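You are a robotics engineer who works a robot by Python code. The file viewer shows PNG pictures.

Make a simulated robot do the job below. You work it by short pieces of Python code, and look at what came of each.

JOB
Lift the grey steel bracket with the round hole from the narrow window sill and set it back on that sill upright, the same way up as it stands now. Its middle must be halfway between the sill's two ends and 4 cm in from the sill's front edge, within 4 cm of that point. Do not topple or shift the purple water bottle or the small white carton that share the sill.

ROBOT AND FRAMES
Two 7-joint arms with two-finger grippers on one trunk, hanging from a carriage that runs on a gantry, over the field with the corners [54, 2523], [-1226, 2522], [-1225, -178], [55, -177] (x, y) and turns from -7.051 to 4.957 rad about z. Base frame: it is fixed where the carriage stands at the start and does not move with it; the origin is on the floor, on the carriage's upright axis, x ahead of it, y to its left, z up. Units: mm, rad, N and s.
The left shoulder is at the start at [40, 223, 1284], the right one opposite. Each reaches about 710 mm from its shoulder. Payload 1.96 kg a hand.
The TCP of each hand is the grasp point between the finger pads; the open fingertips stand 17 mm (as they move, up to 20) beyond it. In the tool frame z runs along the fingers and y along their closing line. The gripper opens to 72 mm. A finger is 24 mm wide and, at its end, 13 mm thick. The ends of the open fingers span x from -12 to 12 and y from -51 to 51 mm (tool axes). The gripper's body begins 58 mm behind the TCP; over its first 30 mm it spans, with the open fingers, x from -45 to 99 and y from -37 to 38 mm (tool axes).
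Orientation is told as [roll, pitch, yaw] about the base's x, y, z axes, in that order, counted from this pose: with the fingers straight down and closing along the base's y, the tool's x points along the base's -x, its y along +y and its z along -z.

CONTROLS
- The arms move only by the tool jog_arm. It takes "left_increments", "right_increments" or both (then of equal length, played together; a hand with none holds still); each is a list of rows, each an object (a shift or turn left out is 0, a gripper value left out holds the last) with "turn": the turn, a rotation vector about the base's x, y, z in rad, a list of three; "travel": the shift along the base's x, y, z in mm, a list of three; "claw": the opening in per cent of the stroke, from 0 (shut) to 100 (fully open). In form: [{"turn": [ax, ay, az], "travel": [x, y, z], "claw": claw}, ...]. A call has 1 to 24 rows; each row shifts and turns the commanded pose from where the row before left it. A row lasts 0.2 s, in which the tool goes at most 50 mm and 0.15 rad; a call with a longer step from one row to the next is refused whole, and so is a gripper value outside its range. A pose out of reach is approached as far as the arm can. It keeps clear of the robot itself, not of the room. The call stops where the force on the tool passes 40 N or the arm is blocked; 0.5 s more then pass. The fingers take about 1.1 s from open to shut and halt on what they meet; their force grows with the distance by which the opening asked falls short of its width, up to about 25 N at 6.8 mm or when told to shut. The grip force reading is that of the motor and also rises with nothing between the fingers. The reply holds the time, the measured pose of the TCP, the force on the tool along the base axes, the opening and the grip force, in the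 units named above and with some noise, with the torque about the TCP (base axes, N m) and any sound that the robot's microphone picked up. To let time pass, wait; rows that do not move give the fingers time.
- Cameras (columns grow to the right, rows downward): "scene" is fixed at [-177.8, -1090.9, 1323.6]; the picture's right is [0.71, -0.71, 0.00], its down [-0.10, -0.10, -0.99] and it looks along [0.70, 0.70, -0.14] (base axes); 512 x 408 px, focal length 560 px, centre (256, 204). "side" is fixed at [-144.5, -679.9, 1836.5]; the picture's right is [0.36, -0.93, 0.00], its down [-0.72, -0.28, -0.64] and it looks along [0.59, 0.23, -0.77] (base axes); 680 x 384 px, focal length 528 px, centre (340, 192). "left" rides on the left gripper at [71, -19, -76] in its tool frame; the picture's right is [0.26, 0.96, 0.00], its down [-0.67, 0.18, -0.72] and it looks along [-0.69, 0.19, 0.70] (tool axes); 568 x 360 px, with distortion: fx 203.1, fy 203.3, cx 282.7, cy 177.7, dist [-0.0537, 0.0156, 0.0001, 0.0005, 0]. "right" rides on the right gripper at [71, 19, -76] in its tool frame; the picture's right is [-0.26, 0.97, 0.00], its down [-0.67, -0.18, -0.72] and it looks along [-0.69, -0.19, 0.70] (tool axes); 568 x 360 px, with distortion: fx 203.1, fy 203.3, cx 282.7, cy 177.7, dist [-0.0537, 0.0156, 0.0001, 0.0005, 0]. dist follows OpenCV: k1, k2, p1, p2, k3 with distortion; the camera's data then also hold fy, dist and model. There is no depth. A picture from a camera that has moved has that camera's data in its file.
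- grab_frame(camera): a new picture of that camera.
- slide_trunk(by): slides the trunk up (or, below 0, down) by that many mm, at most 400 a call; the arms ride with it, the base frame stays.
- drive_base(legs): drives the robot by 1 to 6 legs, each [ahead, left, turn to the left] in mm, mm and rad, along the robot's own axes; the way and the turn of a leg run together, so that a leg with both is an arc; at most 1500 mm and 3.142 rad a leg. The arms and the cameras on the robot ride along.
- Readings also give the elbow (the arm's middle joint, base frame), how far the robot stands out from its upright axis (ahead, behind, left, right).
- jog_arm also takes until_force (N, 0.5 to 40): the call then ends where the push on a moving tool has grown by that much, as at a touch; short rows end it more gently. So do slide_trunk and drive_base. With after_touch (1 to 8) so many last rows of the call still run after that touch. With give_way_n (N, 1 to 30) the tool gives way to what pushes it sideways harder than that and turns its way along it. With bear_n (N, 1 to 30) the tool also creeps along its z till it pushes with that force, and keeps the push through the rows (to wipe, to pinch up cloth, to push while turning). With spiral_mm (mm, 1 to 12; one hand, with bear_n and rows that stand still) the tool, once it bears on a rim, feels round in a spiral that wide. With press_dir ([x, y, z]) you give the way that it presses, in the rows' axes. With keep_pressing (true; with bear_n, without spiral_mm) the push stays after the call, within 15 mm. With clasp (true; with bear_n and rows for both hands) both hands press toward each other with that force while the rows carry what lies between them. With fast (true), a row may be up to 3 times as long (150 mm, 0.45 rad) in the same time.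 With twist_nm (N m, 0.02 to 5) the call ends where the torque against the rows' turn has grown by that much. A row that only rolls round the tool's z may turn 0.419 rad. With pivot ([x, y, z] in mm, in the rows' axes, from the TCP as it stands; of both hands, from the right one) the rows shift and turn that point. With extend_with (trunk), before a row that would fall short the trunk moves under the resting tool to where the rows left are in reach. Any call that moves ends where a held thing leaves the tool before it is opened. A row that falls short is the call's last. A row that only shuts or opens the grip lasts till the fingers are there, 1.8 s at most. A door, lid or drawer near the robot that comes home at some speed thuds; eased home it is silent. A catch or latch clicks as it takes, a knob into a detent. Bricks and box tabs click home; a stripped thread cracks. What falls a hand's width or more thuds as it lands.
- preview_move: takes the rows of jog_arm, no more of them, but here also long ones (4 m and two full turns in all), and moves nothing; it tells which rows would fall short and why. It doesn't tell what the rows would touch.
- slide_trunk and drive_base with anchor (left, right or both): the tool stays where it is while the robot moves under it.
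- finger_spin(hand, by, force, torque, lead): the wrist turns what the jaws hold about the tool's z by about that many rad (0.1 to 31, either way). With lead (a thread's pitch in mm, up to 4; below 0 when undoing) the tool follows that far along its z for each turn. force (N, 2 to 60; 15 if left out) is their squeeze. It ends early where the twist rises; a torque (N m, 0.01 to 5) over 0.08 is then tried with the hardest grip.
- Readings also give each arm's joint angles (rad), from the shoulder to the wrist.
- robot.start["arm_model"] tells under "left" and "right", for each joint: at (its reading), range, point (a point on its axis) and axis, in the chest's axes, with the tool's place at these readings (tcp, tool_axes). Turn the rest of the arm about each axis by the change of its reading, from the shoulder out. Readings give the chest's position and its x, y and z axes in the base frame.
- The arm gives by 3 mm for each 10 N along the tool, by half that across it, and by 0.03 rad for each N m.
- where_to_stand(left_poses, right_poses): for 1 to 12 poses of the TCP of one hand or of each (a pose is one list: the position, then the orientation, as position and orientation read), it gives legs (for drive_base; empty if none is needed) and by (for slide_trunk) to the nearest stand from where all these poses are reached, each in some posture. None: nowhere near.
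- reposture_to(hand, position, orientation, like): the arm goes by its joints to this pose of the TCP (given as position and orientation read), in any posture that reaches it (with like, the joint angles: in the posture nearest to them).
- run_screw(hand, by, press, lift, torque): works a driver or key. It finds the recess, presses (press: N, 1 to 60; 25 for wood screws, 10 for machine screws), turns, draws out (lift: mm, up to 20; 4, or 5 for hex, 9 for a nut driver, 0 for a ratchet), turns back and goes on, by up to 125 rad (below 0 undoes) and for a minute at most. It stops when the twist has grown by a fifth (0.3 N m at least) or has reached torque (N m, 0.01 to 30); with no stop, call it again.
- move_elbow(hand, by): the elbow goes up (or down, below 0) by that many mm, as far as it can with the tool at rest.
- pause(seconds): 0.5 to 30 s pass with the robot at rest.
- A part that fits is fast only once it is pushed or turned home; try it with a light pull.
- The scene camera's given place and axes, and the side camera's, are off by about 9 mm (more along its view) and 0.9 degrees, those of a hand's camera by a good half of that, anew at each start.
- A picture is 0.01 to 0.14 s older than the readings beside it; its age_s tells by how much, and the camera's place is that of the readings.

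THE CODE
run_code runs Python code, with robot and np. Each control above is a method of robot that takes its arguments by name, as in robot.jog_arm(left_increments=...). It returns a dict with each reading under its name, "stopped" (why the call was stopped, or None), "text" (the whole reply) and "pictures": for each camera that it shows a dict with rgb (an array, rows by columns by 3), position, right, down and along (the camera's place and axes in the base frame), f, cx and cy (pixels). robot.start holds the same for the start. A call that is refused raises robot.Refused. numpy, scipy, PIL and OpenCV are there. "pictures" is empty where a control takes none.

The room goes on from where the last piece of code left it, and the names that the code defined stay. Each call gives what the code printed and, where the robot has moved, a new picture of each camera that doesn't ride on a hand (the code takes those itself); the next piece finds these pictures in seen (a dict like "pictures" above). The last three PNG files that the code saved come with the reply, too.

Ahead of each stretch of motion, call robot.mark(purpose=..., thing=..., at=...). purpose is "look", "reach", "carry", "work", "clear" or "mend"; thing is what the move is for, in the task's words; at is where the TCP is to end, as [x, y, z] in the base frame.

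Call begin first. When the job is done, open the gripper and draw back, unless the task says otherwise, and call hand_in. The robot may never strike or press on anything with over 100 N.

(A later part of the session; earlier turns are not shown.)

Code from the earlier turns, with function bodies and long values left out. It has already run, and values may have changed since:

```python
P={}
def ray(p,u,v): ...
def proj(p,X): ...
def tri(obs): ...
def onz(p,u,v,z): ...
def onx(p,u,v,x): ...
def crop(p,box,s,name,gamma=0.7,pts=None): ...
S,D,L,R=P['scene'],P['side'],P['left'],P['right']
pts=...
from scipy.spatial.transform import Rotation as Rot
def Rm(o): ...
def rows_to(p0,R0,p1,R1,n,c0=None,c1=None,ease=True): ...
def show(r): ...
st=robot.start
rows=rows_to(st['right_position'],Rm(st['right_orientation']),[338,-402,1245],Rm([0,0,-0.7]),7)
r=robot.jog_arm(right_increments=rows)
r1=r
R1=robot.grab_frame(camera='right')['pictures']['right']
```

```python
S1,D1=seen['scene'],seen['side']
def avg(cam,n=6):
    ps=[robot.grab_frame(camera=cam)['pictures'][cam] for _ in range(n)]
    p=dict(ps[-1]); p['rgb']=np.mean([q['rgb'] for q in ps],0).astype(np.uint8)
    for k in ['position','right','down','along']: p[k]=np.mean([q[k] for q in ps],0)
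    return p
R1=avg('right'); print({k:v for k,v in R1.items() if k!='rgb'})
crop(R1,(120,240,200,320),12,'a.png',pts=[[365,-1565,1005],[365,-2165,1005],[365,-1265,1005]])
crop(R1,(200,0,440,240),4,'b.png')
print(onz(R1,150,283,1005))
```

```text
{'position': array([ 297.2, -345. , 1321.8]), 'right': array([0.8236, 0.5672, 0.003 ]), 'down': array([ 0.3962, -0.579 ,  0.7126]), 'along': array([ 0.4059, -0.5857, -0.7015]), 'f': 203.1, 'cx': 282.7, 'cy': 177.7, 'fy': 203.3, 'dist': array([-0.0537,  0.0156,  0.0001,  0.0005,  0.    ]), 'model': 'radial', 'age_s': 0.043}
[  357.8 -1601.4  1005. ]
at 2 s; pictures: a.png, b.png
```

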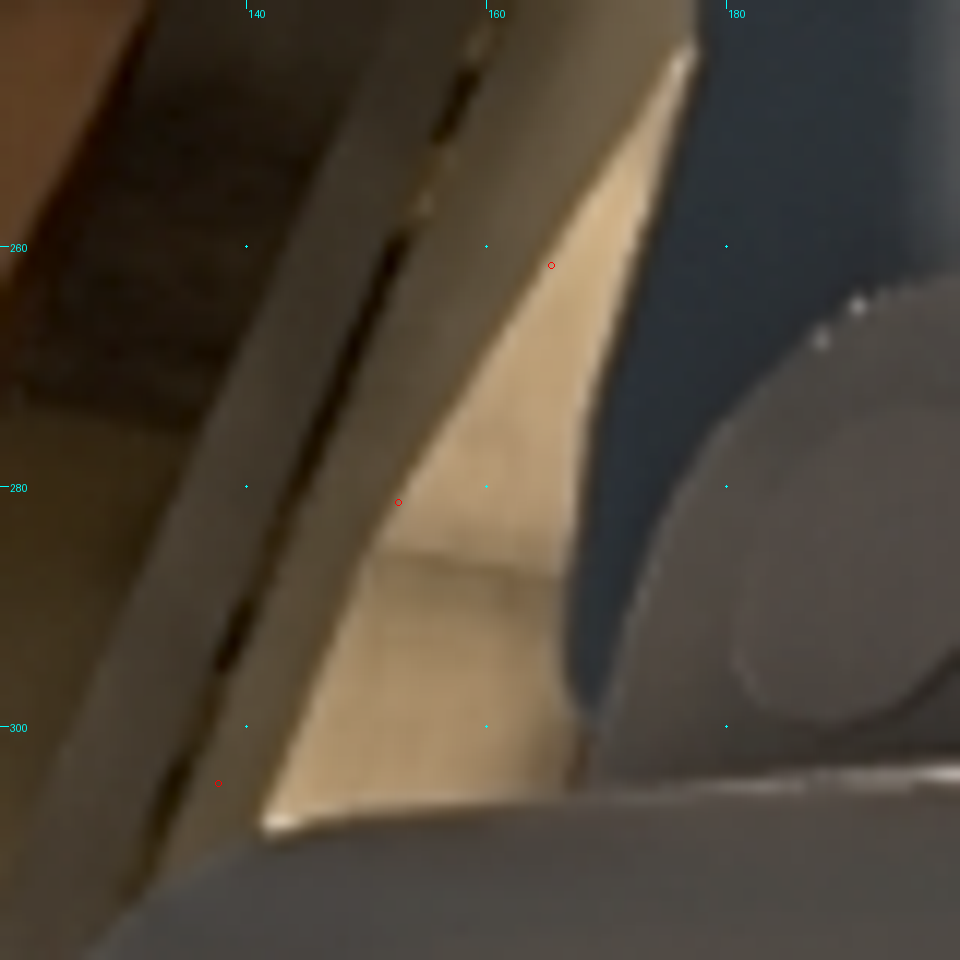

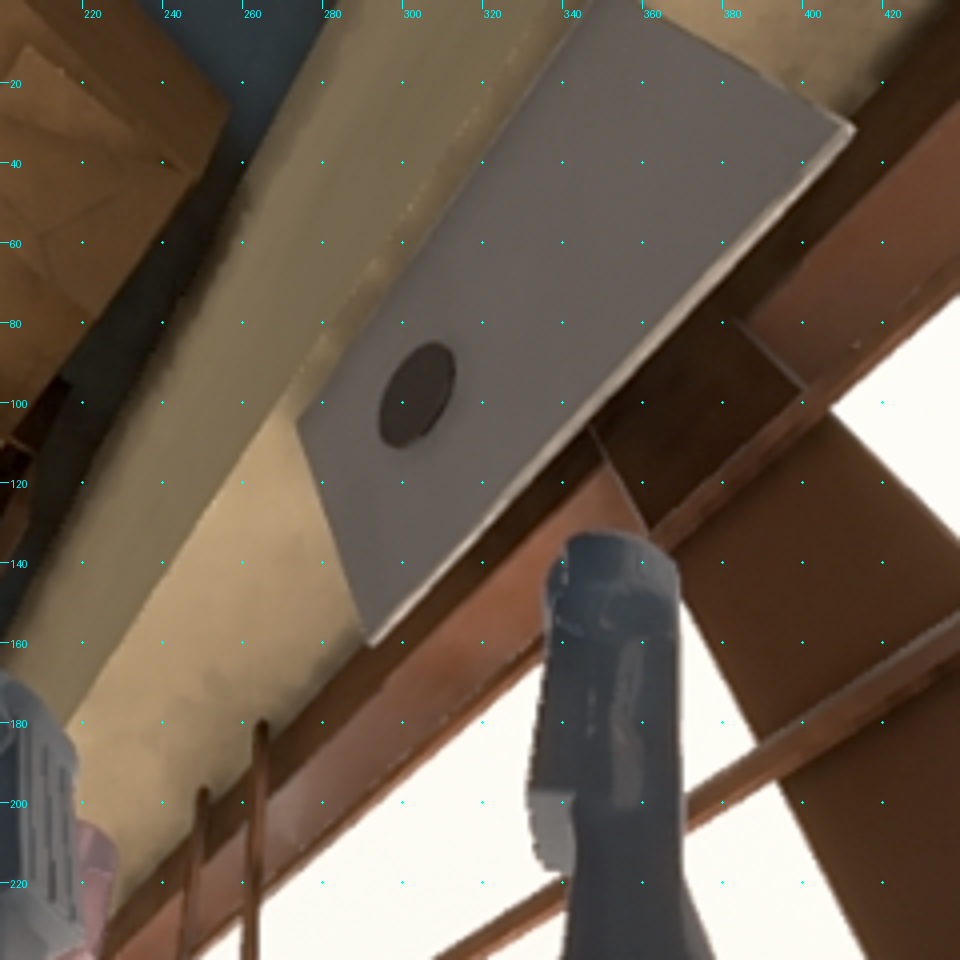

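```python
from scipy.optimize import least_squares
from scipy.ndimage import map_coordinates
S1=avg('scene');D1=avg('side');L1=avg('left')
views={'S':(S1,0),'D':(D1,1),'L':(L1,2),'R':(R,3),'R1':(R1,3)}
def corr(p,e,e2=None):
    q=dict(p); M=np.array([p['right'],p['down'],p['along']]).T
    U,_,Vt=np.linalg.svd(M); M=U@Vt
    if e2 is not None: e=e+e2
    q['position']=np.array(p['position'])+M@e[:3]
    M2=M@Rot.from_rotvec(e[3:]).as_matrix()
    q['right'],q['down'],q['along']=M2.T
    return q
init=dict(zs=1006,xe=364,yl=254,yr=-1580,xv=450,xh=457,v1=-20,v2=-88,v3=-622,v4=-690,v5=-1225,h1=1100,dh=95,
 bx=373,by=-380,byaw=0.0,bw=168,bh=116,bl=31,bf=58)
names=list(init)
def model(s):
    c,n=np.cos(s['byaw']),np.sin(s['byaw'])
    B=lambda a,b,h: np.array([s['bx']+c*a-n*b,s['by']+n*a+c*b,s['zs']+h])
    w=s['bw']/2
    M={'BR':B(0,-w,1),'BL':B(0,w,1),'TR':B(s['bl'],-w,s['bh']),'TL':B(s['bl'],w,s['bh']),'FR':B(s['bf'],-w,2),'FL':B(s['bf'],w,2),
    'sL':np.array([s['xe'],s['yl'],s['zs']]),'sR':np.array([s['xe'],s['yr'],s['zs']])}
    for i in range(1,6): M[f'v{i}']=np.array([s['xv'],s[f'v{i}'],s['zs']])
    return M
obs=[('BR','S',223,331.3),('BR','D',327.3,240.8),('BR','R',259.7,101),('BR','R1',273.5,105),
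('BL','S',161,307),('BL','D',247.3,216),('BL','R',363.5,74.5),('BL','L',97,62.5),
('TR','S',237.7,256),('TR','D',332.3,190.5),('TR','R',261.7,161.3),('TR','R1',292.2,160.5),
('TL','S',173.6,240),('TL','R',391.2,132.7),('TL','L',35.5,128.3),('TL','R1',412.3,31.3),
('FR','S',249,322.5),('FR','D',337.3,218),('FL','L',111,102.5),
('sL','S',25.5,257),('sL','L',438,141.5),('sR','R1',150.3,285.2),
('v3','S',337,348),('v3','D',420,235),('v3','R',200.3,157.5),('v3','R1',265,180.5),
('v4','S',377.5,362),('v4','D',455.5,245.5),('v4','R',172.5,164.3),('v4','R1',250.3,197),
('v2','S',120.5,272),('v2','L',233,138),('v1','L',271.5,146),('v5','R',10,205)]
def tool(p,o,v): return np.array(p)+Rm(o).apply(np.array([-v[0],v[1],-v[2]]))
fixed=[('S',np.array([313.5,-418.5,1430.4])+33*np.array([-.5578,-.83,0]),171.3,48.6),
('D',np.array([313.5,-418.5,1430.4])+33*np.array([-.5578,-.83,0]),282,87),
('S',np.array([306.,-54.6,1397.5])+33*np.array([-.25,-.968,0]),56,83.5),
('S',np.array([313.6,-418.5-42,1240.4]),189.5,183.5),('S',np.array([313.6,-418.5+42,1240.4]),155,179),
('S',np.array([306.2,-55-42,1207.5]),67.3,186),('S',np.array([306.2,-55+42,1207.5]),47,182.3),
('D',np.array([313.6,-418.5-42,1243]),308,182),
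]
lines=[]
vk=list(views)
def unpack(x):
    s=dict(zip(names,x[:len(names)])); E=x[len(names):len(names)+24].reshape(4,6); E2=x[len(names)+24:].reshape(-1,6)
    C={k:corr(views[k][0],E[views[k][1]],E2[i]) for i,k in enumerate(vk)}
    return s,E,E2,C
def linedef(s,n):
    if n[0]=='v': return np.array([s['xv'],s[n],0.]),np.array([0,0,1.])
    if n[0]=='h': return np.array([s['xh'],0,s['h1']+s['dh']*(int(n[1])-1)]),np.array([0,1.,0])
    if n=='e': return np.array([s['xe'],0,s['zs']]),np.array([0,1.,0])
def res(x,verbose=False):
    s,E,E2,C=unpack(x); M=model(s); r=[]
    for n,v,a,b in obs:
        d=proj(C[v],M[n])-[a,b]; r+=list(d/0.7)
        if verbose: print(n,v,d.round(1),end='; ')
    for v,X,a,b in fixed:
        d=proj(C[v],X)-[a,b]; r+=list(d/1.5)
        if verbose: print('fix',v,d.round(1),end='; ')
    for n,v,xy in lines:
        o,d=linedef(s,n); c=C[v]; nn=np.cross(o-c['position'],d); nc=np.array([nn@c['right'],nn@c['down'],nn@c['along']])
        e=(xy@nc[:2]+nc[2])/np.hypot(*nc[:2])*c['f']; r+=list(e/0.7)
        if verbose: print(n,v,len(e),e.mean().round(2),e.std().round(2),end='; ')
    sig=np.array([[6,6,9,.01,.01,.01]]*2+[[3.5,3.5,5,.006,.006,.006]]*2)
    r+=list((E/sig).ravel()); r+=list((E2/np.array([.7,.7,.7,.002,.002,.002])).ravel())
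    r+=[(s[k]-init[k])/100 for k in names]
    return np.array(r)
x0=np.r_[[init[k] for k in names],np.zeros(24+6*len(vk))]
sol=least_squares(res,x0,x_scale='jac',loss='soft_l1'); res(sol.x,True)
s,E,E2,C=unpack(sol.x); print(); print({k:round(v,3) for k,v in s.items()}); print(E.round(3))
for uv in [(345,27.5),(344,92),(342,155),(340,215),(338,275)]: print(onx(C['S'],*uv,s['xv']+7))
for uv in [(268,194),(264,253)]: print(onx(C['L'],*uv,s['xv']+7))
for uv in [(151,205),(125,253),(89,322)]: print(onx(C['R'],*uv,s['xv']+7))
```

```text
BR S [-0.   0.4]; BR D [-0.6  0.6]; BR R [0.2 0.8]; BR R1 [0.2 0.2]; BL S [-0.6 -0.3]; BL D [ 0.2 -0.3]; BL R [-0.1 -0.3]; BL L [0.2 0.1]; TR S [ 0.  -0.2]; TR D [0.1 0.1]; TR R [-0.  -0.1]; TR R1 [ 0.  -0.8]; TL S [ 0.2 -0.1]; TL R [0.2 0.4]; TL L [-0.  -0.1]; TL R1 [-0. -0.]; FR S [ 0.5 -0.2]; FR D [0.4 0.2]; FL L [-0.6 -0.2]; sL S [-0.2 -0.8]; sL L [-0.1 -0.2]; sR R1 [0.4 0.2]; v3 S [-0.2 -0.1]; v3 D [ 0.  -0.3]; v3 R [-0.1 -0.2]; v3 R1 [-0.3  0.2]; v4 S [-0.1  0.1]; v4 D [-0.1  0. ]; v4 R [-0.1 -0. ]; v4 R1 [-0.1 -0. ]; v2 S [17.2  5.8]; v2 L [0.5 0.2]; v1 L [-0.   0.2]; v5 R [-0.1 -0.4]; fix S [-0.4 -1.2]; fix D [ 0.4 -0.2]; fix S [-0.4  0.4]; fix S [-0.3  0.5]; fix S [0.3 0.7]; fix S [-0.7  0.4]; fix S [-0.2  0.7]; fix D [-1.6 -0.6]; 
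{'zs': np.float64(1004.092), 'xe': np.float64(362.178), 'yl': np.float64(247.447), 'yr': np.float64(-1589.979), 'xv': np.float64(452.105), 'xh': np.float64(457.0), 'v1': np.float64(-38.213), 'v2': np.float64(-106.304), 'v3': np.float64(-627.193), 'v4': np.float64(-696.197), 'v5': np.float64(-1221.444), 'h1': np.float64(1100.0), 'dh': np.float64(95.0), 'bx': np.float64(373.506), 'by': np.float64(-382.431), 'byaw': np.float64(-0.003), 'bw': np.float64(167.371), 'bh': np.float64(117.36), 'bl': np.float64(30.853), 'bf': np.float64(57.636)}
[[-1.502e+00  5.780e-01 -7.656e+00  2.000e-03  2.000e-03 -8.000e-03]
 [ 1.896e+00 -2.710e-01 -6.470e-01 -4.000e-03  1.300e-02  5.000e-03]
 [ 3.280e-01 -3.164e+00 -2.418e+00  1.000e-03 -3.000e-03  1.000e-03]
 [ 5.392e+00 -6.613e+00 -3.618e+00  2.000e-03  3.000e-03  1.000e-02]]
[ 459.1 -619.9 1457.8]
[ 459.1 -621.4 1371.3]
[ 459.1 -621.1 1284.3]
[ 459.1 -620.7 1198.8]
[ 459.1 -620.3 1110.7]
[ 459.1  -37.2 1109.8]
[ 459.1  -37.1 1198.8]
[ 459.1 -704.2 1106.5]
[ 459.1 -705.3 1198.2]
[ 459.1 -703.6 1286.8]
at 2 s; pictures: none, as the robot has not moved
```

```python
obs=[(('v1' if (n,v)==('v2','S') else n),v,a,b) for n,v,a,b in obs]
s['h1']=1110;s['dh']=87.5;s['xh']=459
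def norm_xy(p,u,v):
    o,d=ray(p,u,v); return np.array([d@p['right'],d@p['down']])/(d@p['along'])
lines=[]
for v in vk:
    c=C[v]; g=c['rgb'].astype(float).mean(2); H,W=g.shape
    for n in ['v1','v2','v3','v4','h1','h2','h3','h4','h5','h6']:
        o,d=linedef(s,n); ts=np.arange(1060,1600,22) if n[0]=='v' else np.arange(-1300,240,30)
        got=[]
        for t in ts:
            X=o+d*t; dd=X-c['position']
            if dd@c['along']<0.5*np.linalg.norm(dd): continue
            a=proj(c,X); b=proj(c,X+d); tt=(b-a)/np.linalg.norm(b-a); nn=np.array([-tt[1],tt[0]])
            w=9*c['f']/(dd@c['along']); hw=w*0.9+4
            k=np.arange(-hw,hw+.01,.25); uv=a+k[:,None]*nn
            if uv.min()<1 or uv[:,0].max()>W-2 or uv[:,1].max()>H-2: continue
            pr=map_coordinates(g,[uv[:,1],uv[:,0]],order=1)
            if min(pr[0],pr[-1])<205 or pr.min()>110: continue
            dk=pr<(pr.min()+225)/2
            idx=np.where(dk)[0]
            if idx[-1]-idx[0]+1!=len(idx) or len(idx)*.25>1.5*w: continue
            q=a+k[dk].mean()*nn; got.append(norm_xy(c,*q))
        if len(got)>=2: lines.append((n,v,np.array(got)))
x1=sol.x.copy()
for k in ['h1','dh','xh']: x1[names.index(k)]=s[k]
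sol=least_squares(res,x1,x_scale='jac',loss='soft_l1'); res(sol.x,True)
s,E,E2,C=unpack(sol.x); print(); print({k:round(float(v),3) for k,v in s.items()}); np.set_printoptions(suppress=True); print(E.round(3))
cov=np.linalg.inv(sol.jac.T@sol.jac); print(dict(zip(names,np.sqrt(np.diag(cov)).round(2).tolist())))
print('cap',tri([(C['S'],441,185),(C['D'],551.5,193)]))
for v,uv in [('D',(170,196.5)),('D',(340,251)),('D',(660,354)),('R',(0,172)),('R',(200,114)),('L',(340,114)),('L',(140,63)),('S',(240,344)),('R1',(216,180))]: print(v,onz(C[v],*uv,s['zs']))
th=np.linspace(0,2*np.pi,24)
bot=[[408+38*np.cos(t),-795+38*np.sin(t),z] for t in th for z in [1006,1180]]
crop(C['S'],(370,170,500,408),4,'a.png',pts=bot); crop(C['D'],(460,170,600,320),6,'b.png',pts=bot); crop(C['R'],(0,120,160,310),5,'c.png',pts=bot)
```

```text
BR S [0.2 0.5]; BR D [-0.8  0.6]; BR R [0.1 0.5]; BR R1 [0.1 0.2]; BL S [-0.2 -0. ]; BL D [ 0.2 -0.2]; BL R [-0.4 -0.6]; BL L [0.5 0.1]; TR S [0.1 0. ]; TR D [-0.2  0. ]; TR R [ 0.  -0.2]; TR R1 [ 0.1 -0.5]; TL S [0.3 0.1]; TL R [0.2 0.1]; TL L [-0.2 -0.6]; TL R1 [0.6 0.2]; FR S [ 0.6 -0. ]; FR D [0.2 0.2]; FL L [-0.2 -0.2]; sL S [-0.2 -0.6]; sL L [-0.1 -0.1]; sR R1 [0.3 0.2]; v3 S [-0.6 -0.3]; v3 D [-0.5 -0.6]; v3 R [ 0.2 -0.2]; v3 R1 [0.  0.1]; v4 S [-0.4 -0. ]; v4 D [-0.3 -0.3]; v4 R [-0.2  0. ]; v4 R1 [0.1 0. ]; v1 S [-0. -0.]; v2 L [-0.1  0.2]; v1 L [0.  0.4]; v5 R [-0.1 -0.2]; fix S [ 0.3 -0.6]; fix D [-0.4 -0.8]; fix S [-0.3  0.5]; fix S [0.1 0.8]; fix S [0.6 0.9]; fix S [-0.9  0.5]; fix S [-0.4  0.7]; fix D [-2.1 -0.6]; v1 S 11 -0.03 0.13; v2 S 11 -0.04 0.11; v3 S 17 0.02 0.09; v4 S 14 -0.01 0.07; h1 S 15 0.03 0.12; h2 S 22 0.01 0.09; h3 S 22 -0.0 0.1; h4 S 22 -0.01 0.11; h5 S 15 -0.04 0.1; v1 D 2 -0.04 0.2; v2 D 3 -0.05 0.1; v3 D 15 -0.07 0.13; v4 D 17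 -0.02 0.12; h2 D 14 -0.01 0.06; h3 D 15 0.0 0.13; h4 D 17 0.01 0.12; h5 D 9 0.03 0.15; v1 L 6 0.01 0.06; v2 L 2 0.13 0.05; h1 L 4 -0.02 0.06; h2 L 6 -0.05 0.18; h3 L 2 0.09 0.12; v3 R 2 -0.01 0.01; v4 R 5 -0.05 0.07; h2 R 15 -0.12 0.12; h3 R 7 0.1 0.13; v3 R1 3 -0.22 0.07; v4 R1 2 0.08 0.11; h2 R1 8 0.06 0.12; 
{'zs': 1003.6, 'xe': 363.611, 'yl': 246.442, 'yr': -1582.508, 'xv': 453.77, 'xh': 459.069, 'v1': -38.119, 'v2': -107.434, 'v3': -625.756, 'v4': -695.191, 'v5': -1215.828, 'h1': 1111.352, 'dh': 87.266, 'bx': 374.694, 'by': -382.347, 'byaw': -0.003, 'bw': 166.829, 'bh': 117.712, 'bl': 30.238, 'bf': 57.711}
[[-4.417  0.803 -9.498  0.003  0.005 -0.009]
 [ 2.894  1.285  2.164 -0.002  0.013  0.005]
 [ 1.295 -2.994 -1.23   0.    -0.007 -0.   ]
 [ 4.817 -7.558 -2.167 -0.001  0.007  0.013]]
{'zs': 2.2, 'xe': 1.98, 'yl': 4.73, 'yr': 17.36, 'xv': 1.59, 'xh': 1.66, 'v1': 2.6, 'v2': 2.26, 'v3': 1.71, 'v4': 1.99, 'v5': 6.34, 'h1': 1.72, 'dh': 0.52, 'bx': 1.4, 'by': 1.35, 'byaw': 0.0, 'bw': 1.14, 'bh': 0.97, 'bl': 0.72, 'bf': 1.12}
cap (array([ 404.5, -798.7, 1260.6]), [0.2, 0.2])
D [ 363.3 -130.5 1003.6]
D [ 364.  -496.9 1003.6]
D [  364.4 -1055.7  1003.6]
R [  362.8 -1087.   1003.6]
R [ 366.8 -573.8 1003.6]
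L [ 363.1   52.8 1003.6]
L [ 361.9 -242.1 1003.6]
S [ 361.1 -518.  1003.6]
R1 [ 361.8 -684.2 1003.6]
at 2 s; pictures: a.png, b.png, c.png
```

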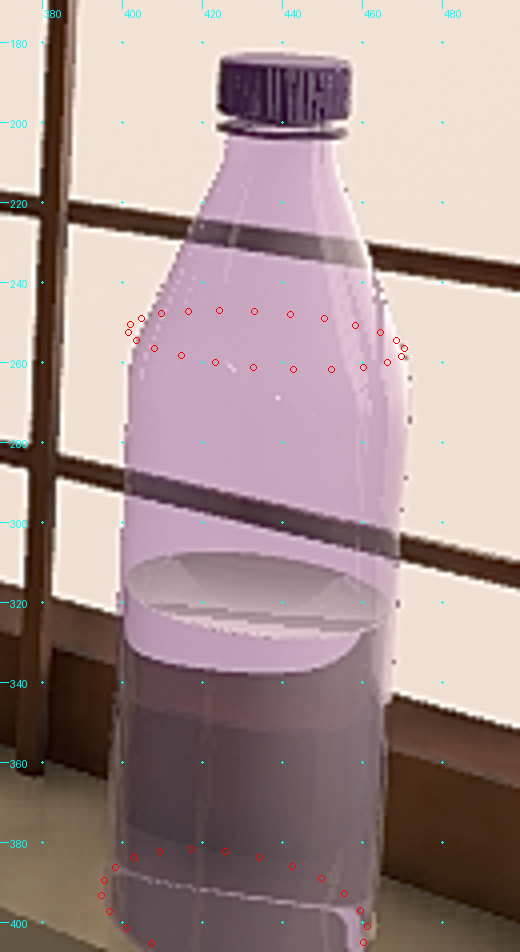

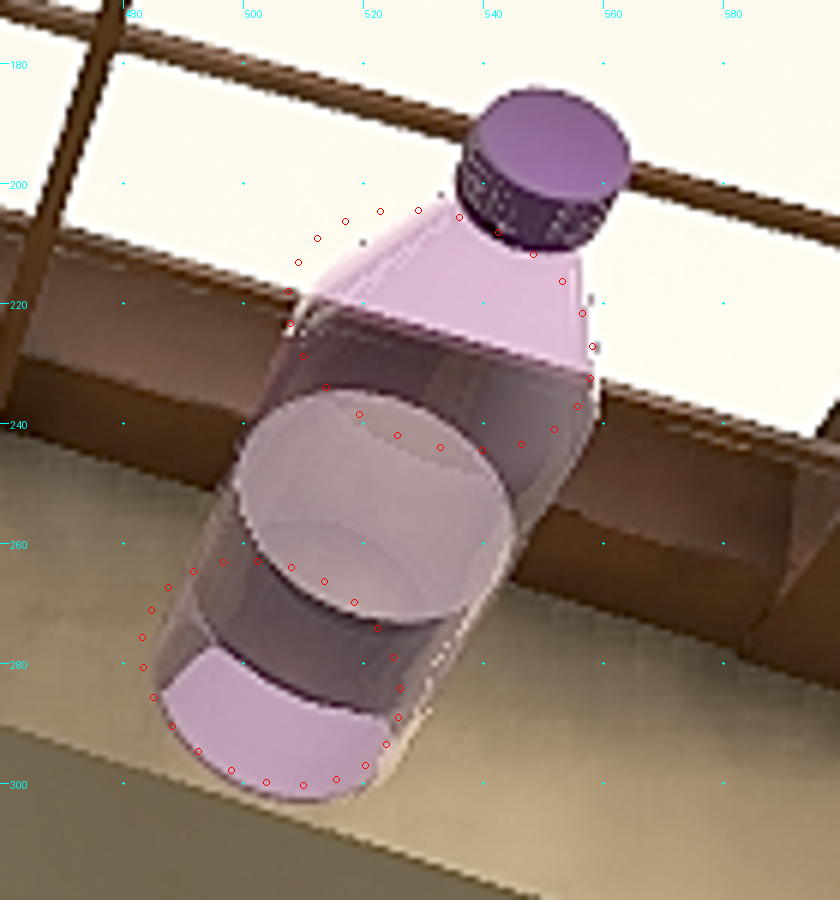

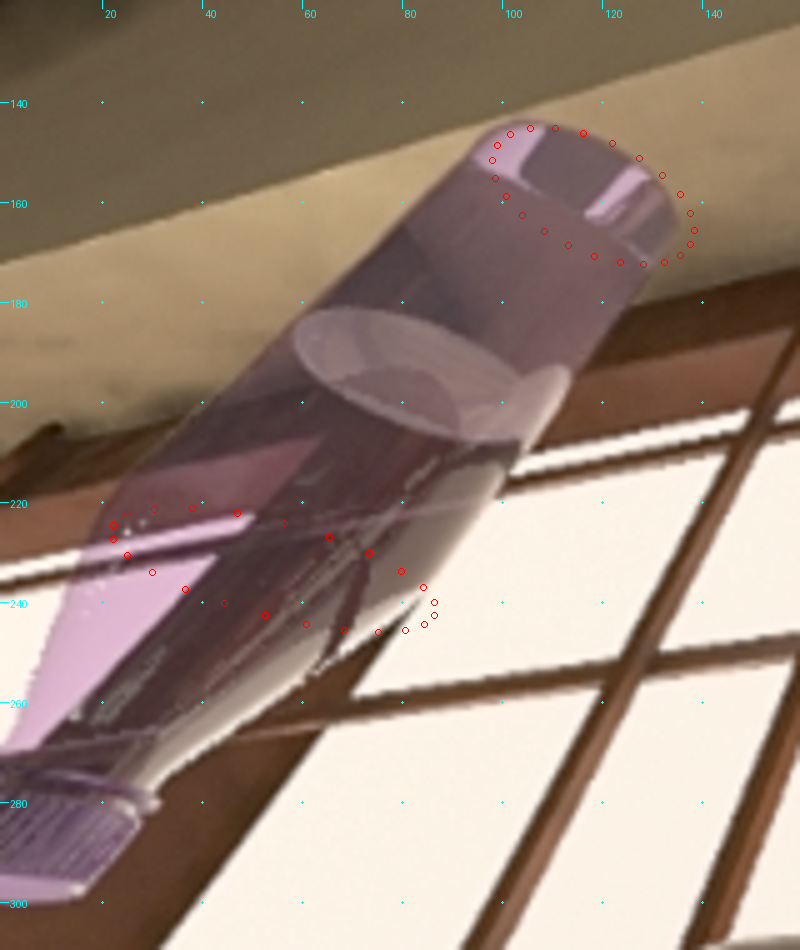

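```python
F=np.diag([-1,1,-1.])
def intool(c,pos,ori,u,v,xt):
    o,d=ray(c,u,v); M=Rm(ori).as_matrix()@F
    o=M.T@(o-np.array(pos)); d=M.T@d
    return (o+d*(xt-o[0])/d[0]).round(1)
for uv,xt in [((207,221),12),((219,234),-12),((342,197),12),((333,215),-12),((204,185),12),((217,190),-12),((192,287),15),((337,271),15),((198,224),12),((198,260),12)]:
    print(uv,intool(C['R'],st['right_position'],st['right_orientation'],*uv,xt))
th=np.radians(4)
Rg=Rot.from_rotvec([0,th,0])*Rm([0,0,-np.pi/2]); og=Rg.as_euler('xyz'); print(og,(Rg.as_matrix()@F).round(3))
poses=[[383,-382,1100,*og],[383,-382,1160,*og],[383,-655,1100,*og],[383,-655,1160,*og],[340,-640,1200,*og]]
print(robot.where_to_stand(right_poses=poses)['text'])
rows=rows_to(r1['right_position'],Rm(r1['right_orientation']),[385,-382,1160],Rg,6)+[{'travel':[-2,0,-60]},{'travel':[0,0,40]}]+[{'travel':[0,-273/6,0]}]*6+[{'travel':[0,0,-40]}]
print(robot.preview_move(right_increments=rows)['text'])
```

```text
(207, 221) [ 12.  -26.1 -23.5]
(219, 234) [-12.  -35.  -15.6]
(342, 197) [ 12.   31.3 -23.4]
(333, 215) [-12.   27.2 -15.3]
(204, 185) [ 12.  -34.1  -0.4]
(217, 190) [-12.  -44.   18.5]
(192, 287) [ 15.  -22.6 -51.1]
(337, 271) [ 15.   24.2 -50.9]
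(198, 224) [ 12.  -30.3 -24.2]
(198, 260) [ 12.  -25.4 -40.6]
[-0.06981317  0.         -1.57079633] [[-0.     0.998 -0.07 ]
 [ 1.     0.     0.   ]
 [ 0.    -0.07  -0.998]]
legs: [[52.3, -150.2, 0.0]]
by: 0.0
right hand would fall short: row 14, 15 (row 14: the arm is stretched; short by 30.0 mm and 0.0 rad; no clear posture reaches the last pose from here; it does with the tool turned by [-0.367, -0.367, 0.035] rad about the base axes; with extend_with the robot looks for a place from which the rows are in reach)
at 2 s; pictures: scene, side
```

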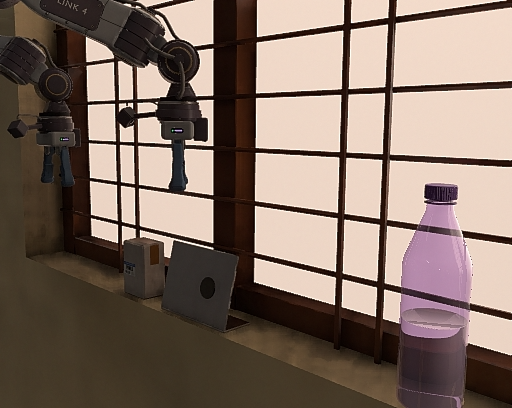

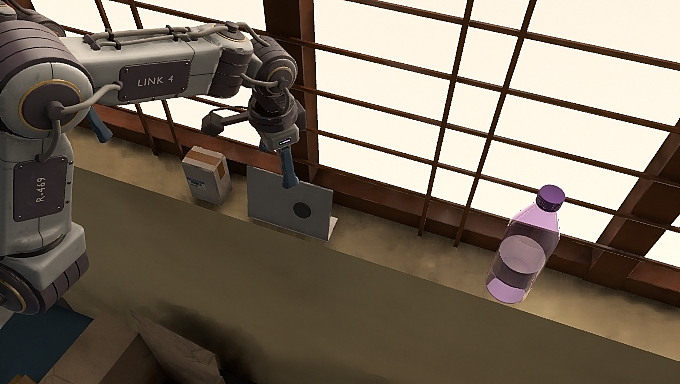

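```python
robot.mark(purpose='reach',thing='grey steel bracket',at=[387,-382,1158])
r=robot.drive_base(legs=[[0,-110,0]],anchor='right'); show(r); print(r['text'][-300:])
if r['stopped'] is None:
    rows=rows_to(r['right_position'],Rm(r['right_orientation']),[387,-382,1158],Rg,9)
    pv=robot.preview_move(right_increments=rows+[{'travel':[-4,0,-56]},{'travel':[0,0,40]}]+[{'travel':[0,-273/6,0]}]*6+[{'travel':[0,0,-40]}])['text']; print(pv)
    if 'every row' in pv:
        r=robot.jog_arm(right_increments=rows); show(r)
        R2=avg('right'); c2=corr(R2,E[3]); M=model(s)
        crop(c2,(0,0,568,360),2,'a.png',pts=list(M.values()))
        cs=corr(avg('scene'),E[0],E2[0]); p,o=r['right_position'],r['right_orientation']
        crop(cs,(120,60,300,345),4,'b.png',pts=[tool(p,o,v) for v in [[0,0,0],[0,44,17],[0,-44,17],[0,0,-173]]])
```

```text
stopped None
t 4.8
right_position [338.3, -401.4, 1243.8]
right_orientation [0.0, 0.004, -0.702]
right_force [0.4, -0.8, -0.1]
right_wrist_torque [0.03, 0.03, 0.0]
right_grip_width 72.0
right_grasp_force 0.1
right_joint angles [2.964, -0.122, -0.414, 1.997, -0.351, -1.004, 0.609]
right_elbow [114.0, -312.2, 1533.2]
left_position [306.4, -164.3, 1224.6]
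robot x, y, heading [0.2, -113.7, -0.001]
chest position [-1.6, -109.3, 1283.9]
, -0.351, -1.004, 0.609]
right_elbow: [114.0, -312.2, 1533.2]
trunk travel left (down, up): [-607.0, 233.0]
robot x, y, heading: [0.2, -113.7, -0.001]
stands out: [384.0, 94.0, 281.0, 339.0]
chest position: [-1.6, -109.3, 1283.9]
chest axes: [[1.0, 0.0, 0.0], [0.0, 1.0, 0.0002], [0.0, -0.0002, 1.0]]
every row is in reach
stopped None
t 7.2
right_position [387.4, -381.2, 1158.9]
right_orientation [-0.064, -0.002, -1.574]
right_force [-0.3, 0.8, 0.6]
right_wrist_torque [0.01, -0.02, -0.02]
right_grip_width 72.0
right_grasp_force 0.0
right_joint angles [2.651, 0.01, -0.183, 1.852, -0.098, -0.867, 1.478]
right_elbow [187.8, -338.2, 1502.4]
left_position [306.5, -164.5, 1224.6]
robot x, y, heading [0.2, -113.8, -0.001]
chest position [-1.6, -109.5, 1283.9]
at 7 s; pictures: scene, side, a.png, b.png
```

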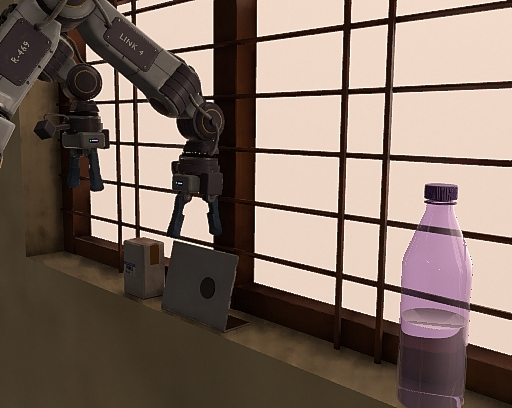

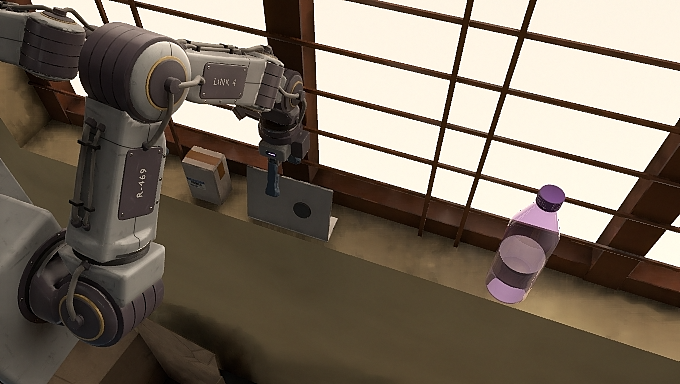

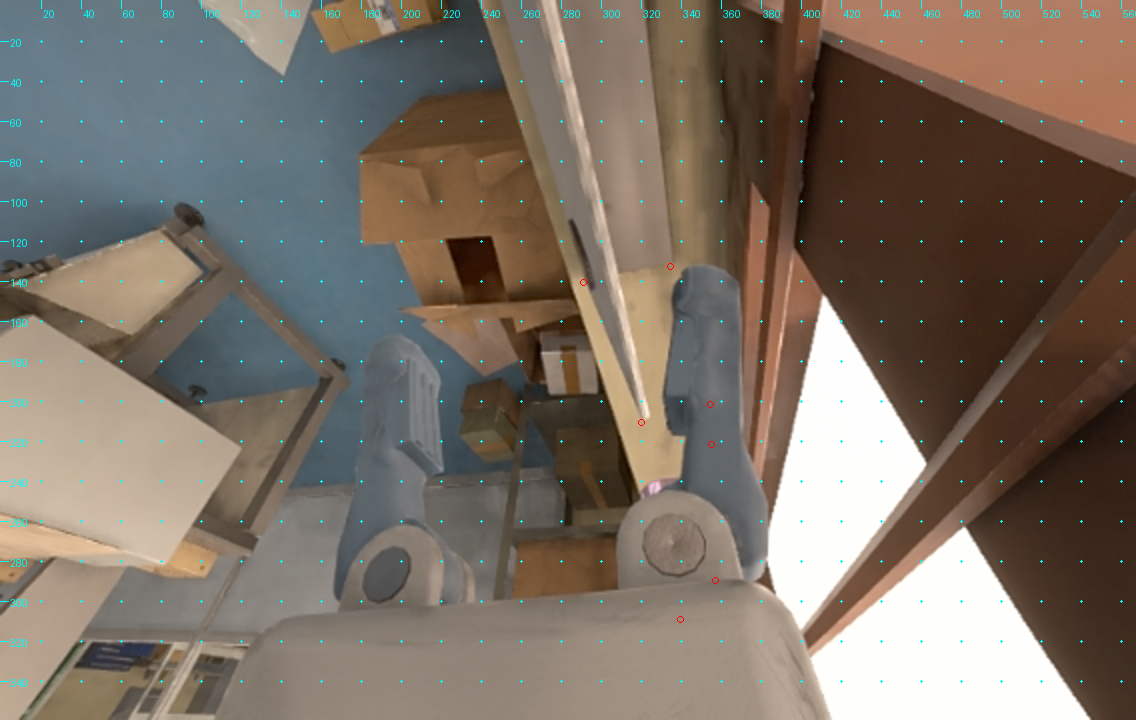

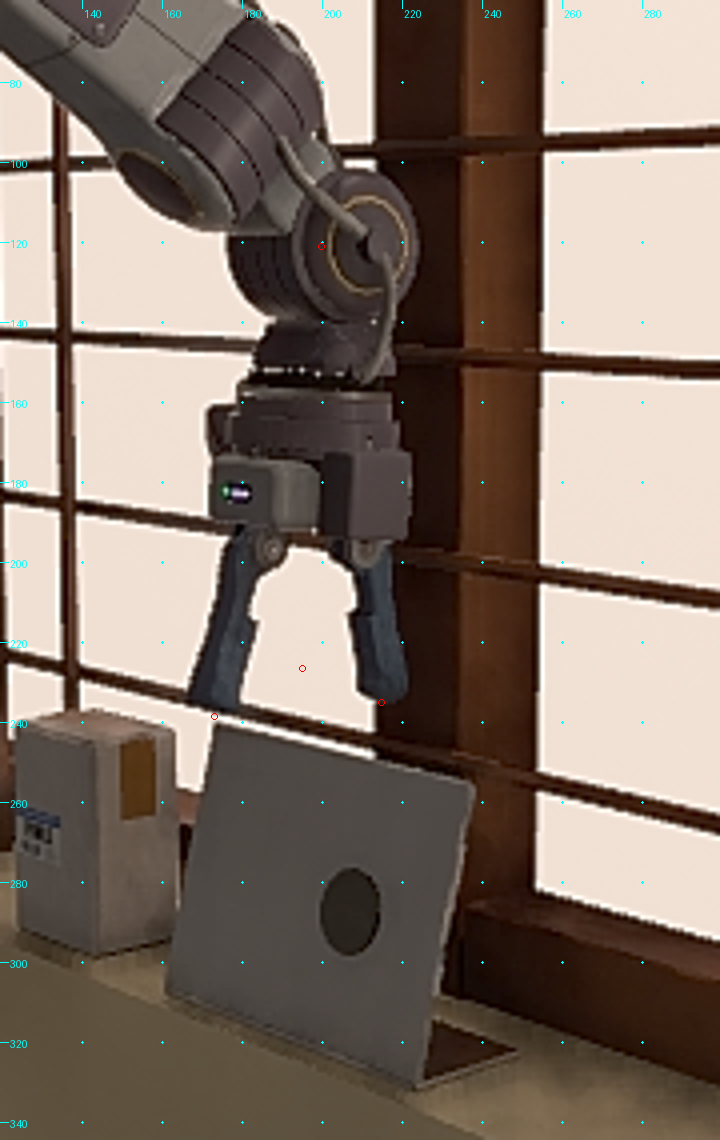

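```python
G=[384.5,-382.5,1103]
robot.mark(purpose='reach',thing='grey steel bracket',at=G)
rows=rows_to(r['right_position'],Rm(r['right_orientation']),G,Rg,5)
rows+=[{'claw':c} for c in [80,64,50,37,25,13,0]]+[{}]
r=robot.jog_arm(right_increments=rows); show(r); print(r['text'][:200]); rg=r
R3=avg('right'); c3=corr(R3,E[3])
crop(c3,(0,0,568,360),2,'a.png',pts=list(M.values()))
cs=corr(avg('scene'),E[0],E2[0])
crop(cs,(120,100,300,345),4,'b.png',pts=list(M.values()))
```

```text
stopped None
t 11.8
right_position [385.5, -383.5, 1104.4]
right_orientation [-0.075, 0.005, -1.564]
right_force [0.2, -0.3, -0.3]
right_wrist_torque [0.01, -0.01, -0.01]
right_grip_width 4.2
right_grasp_force 22.6
right_joint angles [2.51, 0.033, -0.175, 1.873, -0.091, -0.712, 1.457]
right_elbow [216.3, -346.2, 1475.3]
left_position [306.5, -164.5, 1224.6]
robot x, y, heading [0.2, -113.8, -0.001]
chest position [-1.6, -109.5, 1283.9]
t: 11.8
left_position: [306.5, -164.5, 1224.6]
left_orientation: [-0.002, -0.001, -0.002]
left_force: [0.3, -0.2, -0.3]
left_mean force: [0.08, 0.03, 0.05]
left_wrist_torque: [0.02, 0.03, -0.01]
left_
at 12 s; pictures: scene, side, a.png, b.png
```

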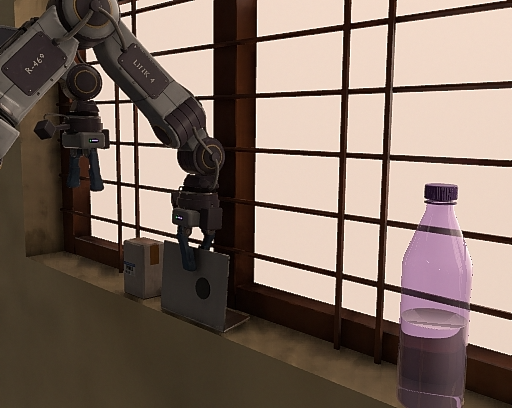

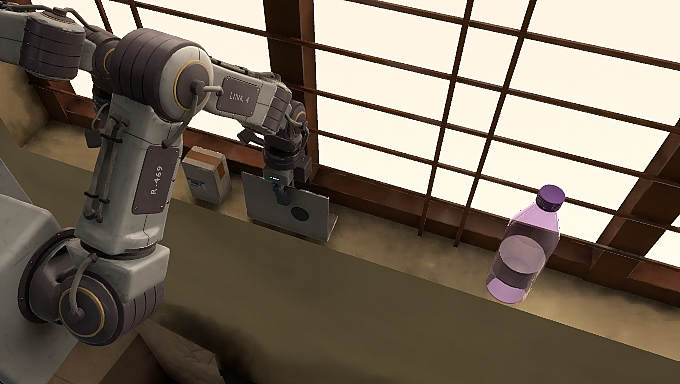

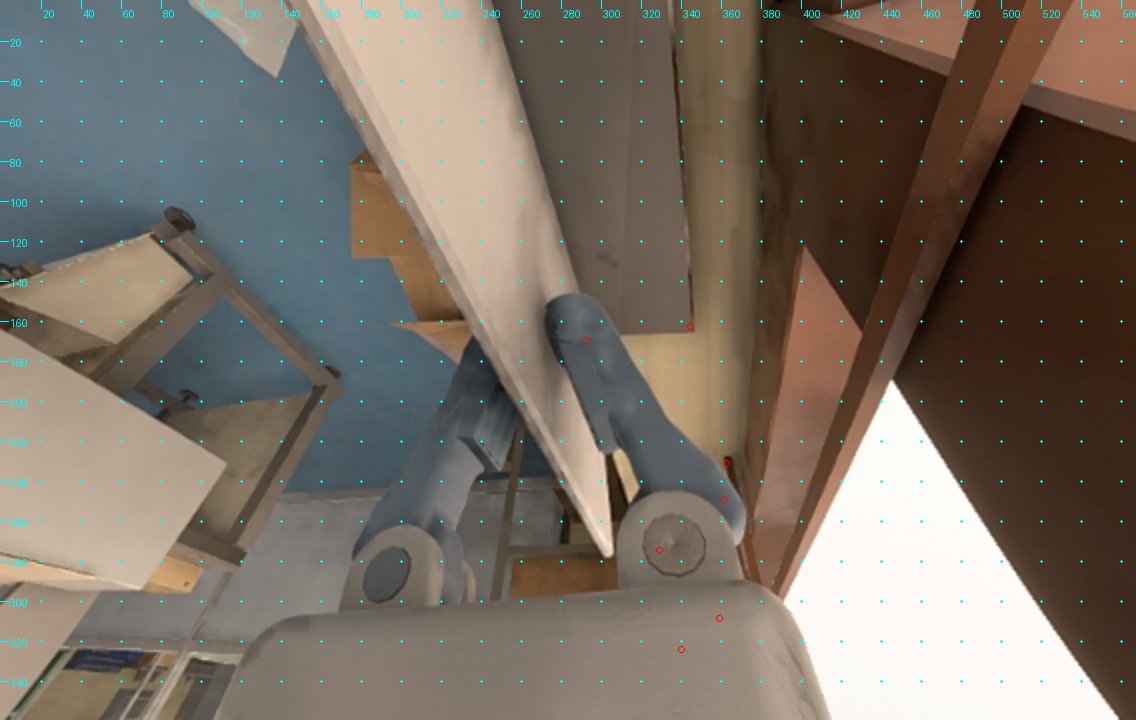

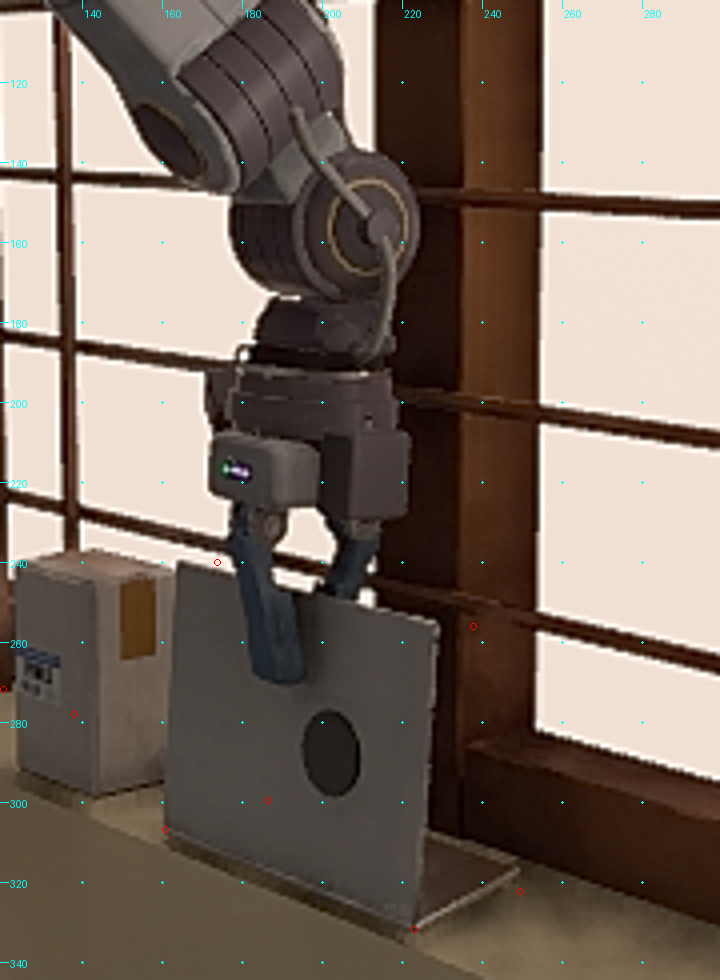

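```python
robot.mark(purpose='carry',thing='grey steel bracket',at=[379,-392,1165])
rows=[{'travel':t} for t in [[0,0,6],[-1,0,13],[-2,-1,18],[-2,-3,16],[-1,-5,9]]]
r=robot.jog_arm(right_increments=rows); show(r)
c4=corr(avg('right'),E[3])
crop(c4,(0,0,568,360),2,'a.png')
cs=corr(avg('scene'),E[0],E2[0])
crop(cs,(120,100,300,345),4,'b.png')
```

```text
stopped None
t 13.4
right_position [378.7, -392.7, 1164.5]
right_orientation [-0.075, 0.005, -1.564]
right_force [1.0, 0.0, -2.4]
right_wrist_torque [-0.01, 0.06, -0.01]
right_grip_width 4.2
right_grasp_force 22.6
right_joint angles [2.683, 0.028, -0.209, 1.876, -0.089, -0.883, 1.428]
right_elbow [182.7, -344.4, 1506.6]
left_position [306.4, -164.4, 1224.6]
robot x, y, heading [0.2, -113.8, -0.001]
chest position [-1.7, -109.4, 1283.9]
at 13 s; pictures: scene, side, a.png, b.png
```

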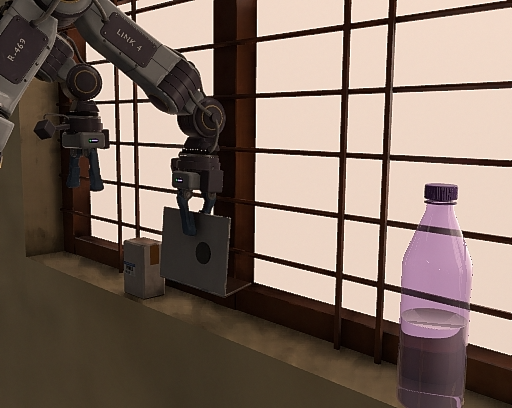

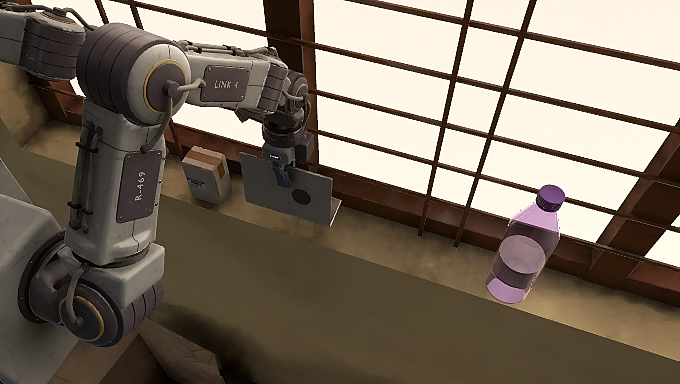

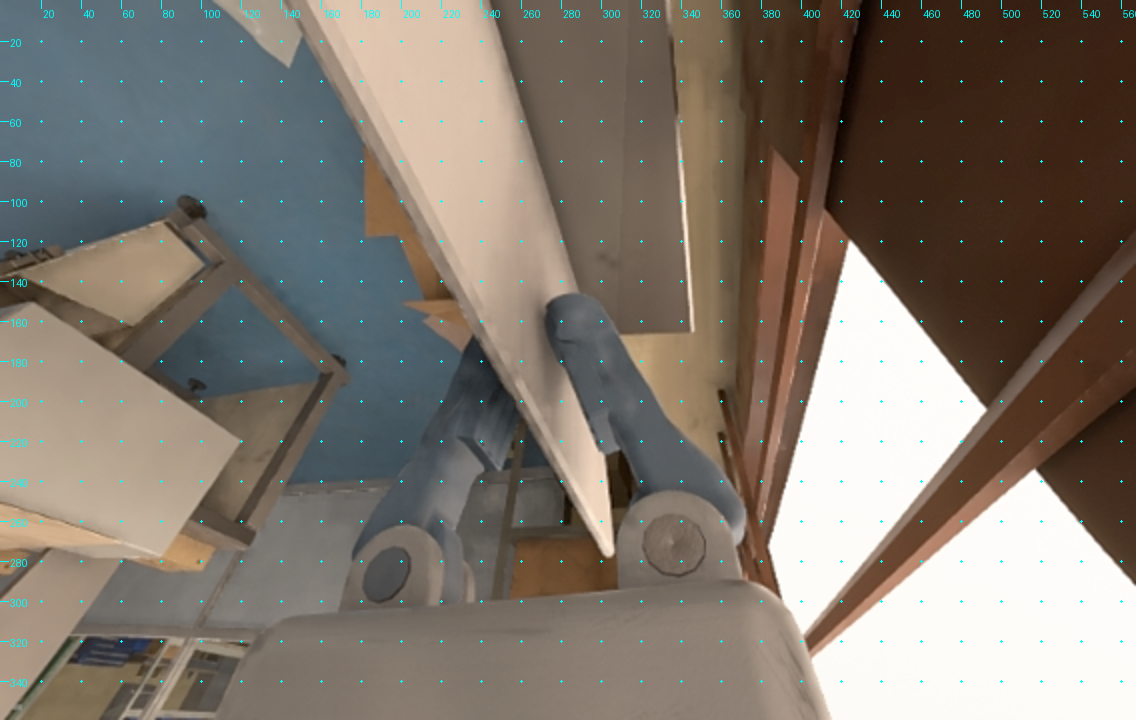

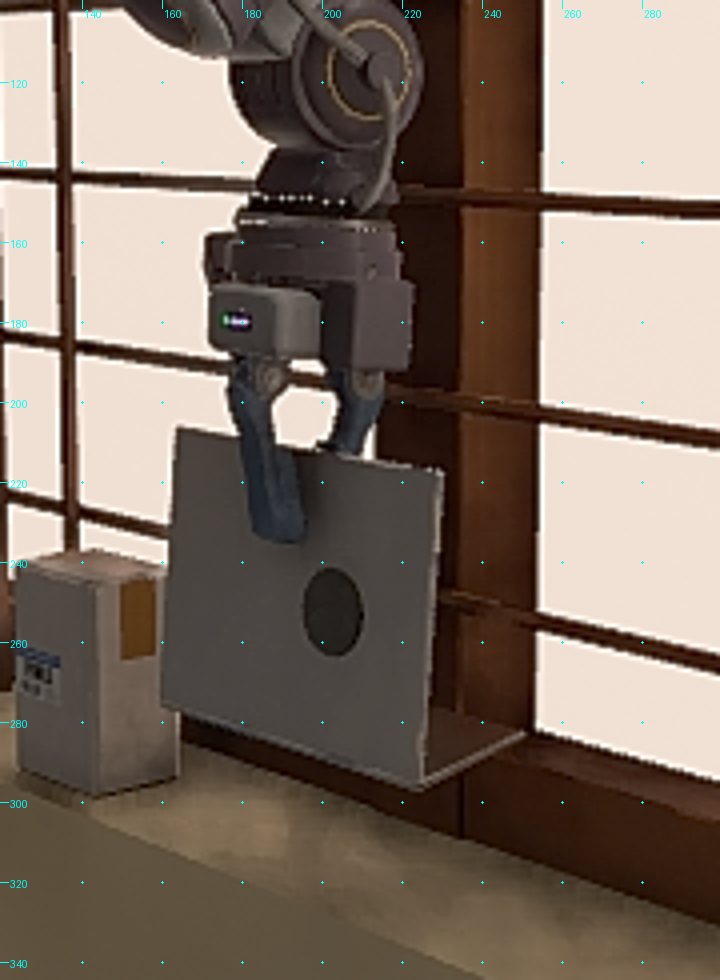

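```python
T=np.array([383,-657.5,1114.])
robot.mark(purpose='carry',thing='grey steel bracket',at=[384,-657.5,1103])
p0=np.array(r['right_position']); n=14
u=np.linspace(0,1,n+1); sy=0.5-0.5*np.cos(np.pi*np.clip(u/0.9,0,1)); sz=0.5-0.5*np.cos(np.pi*np.clip((u-0.45)/0.55,0,1))
path=np.c_[p0[0]+(T[0]-p0[0])*sz,p0[1]+(T[1]-p0[1])*sy,p0[2]+(T[2]-p0[2])*sz]
rows=[{'travel':d.tolist()} for d in np.diff(path,axis=0)]
pv=robot.preview_move(right_increments=rows)['text']; print(pv)
if 'every row' in pv:
    r=robot.jog_arm(right_increments=rows); show(r)
    c4=corr(avg('right'),E[3]); crop(c4,(0,0,568,360),2,'a.png')
    cs=corr(avg('scene'),E[0],E2[0]); crop(cs,(220,80,500,408),3,'b.png')
    cd=corr(avg('side'),E[1],E2[1]); crop(cd,(330,60,600,320),4,'c.png')
```

```text
every row is in reach
stopped None
t 16.6
right_position [382.3, -657.2, 1116.2]
right_orientation [-0.072, 0.002, -1.566]
right_force [0.6, 0.7, -3.1]
right_wrist_torque [-0.03, 0.03, 0.01]
right_grip_width 4.2
right_grasp_force 23.2
right_joint angles [2.272, 0.56, -0.565, 1.119, -0.15, -1.086, 0.927]
right_elbow [215.7, -482.0, 1403.3]
left_position [306.3, -164.4, 1224.6]
robot x, y, heading [0.2, -113.8, -0.001]
chest position [-1.7, -109.3, 1283.9]
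at 17 s; pictures: scene, side, a.png, b.png, c.png
```

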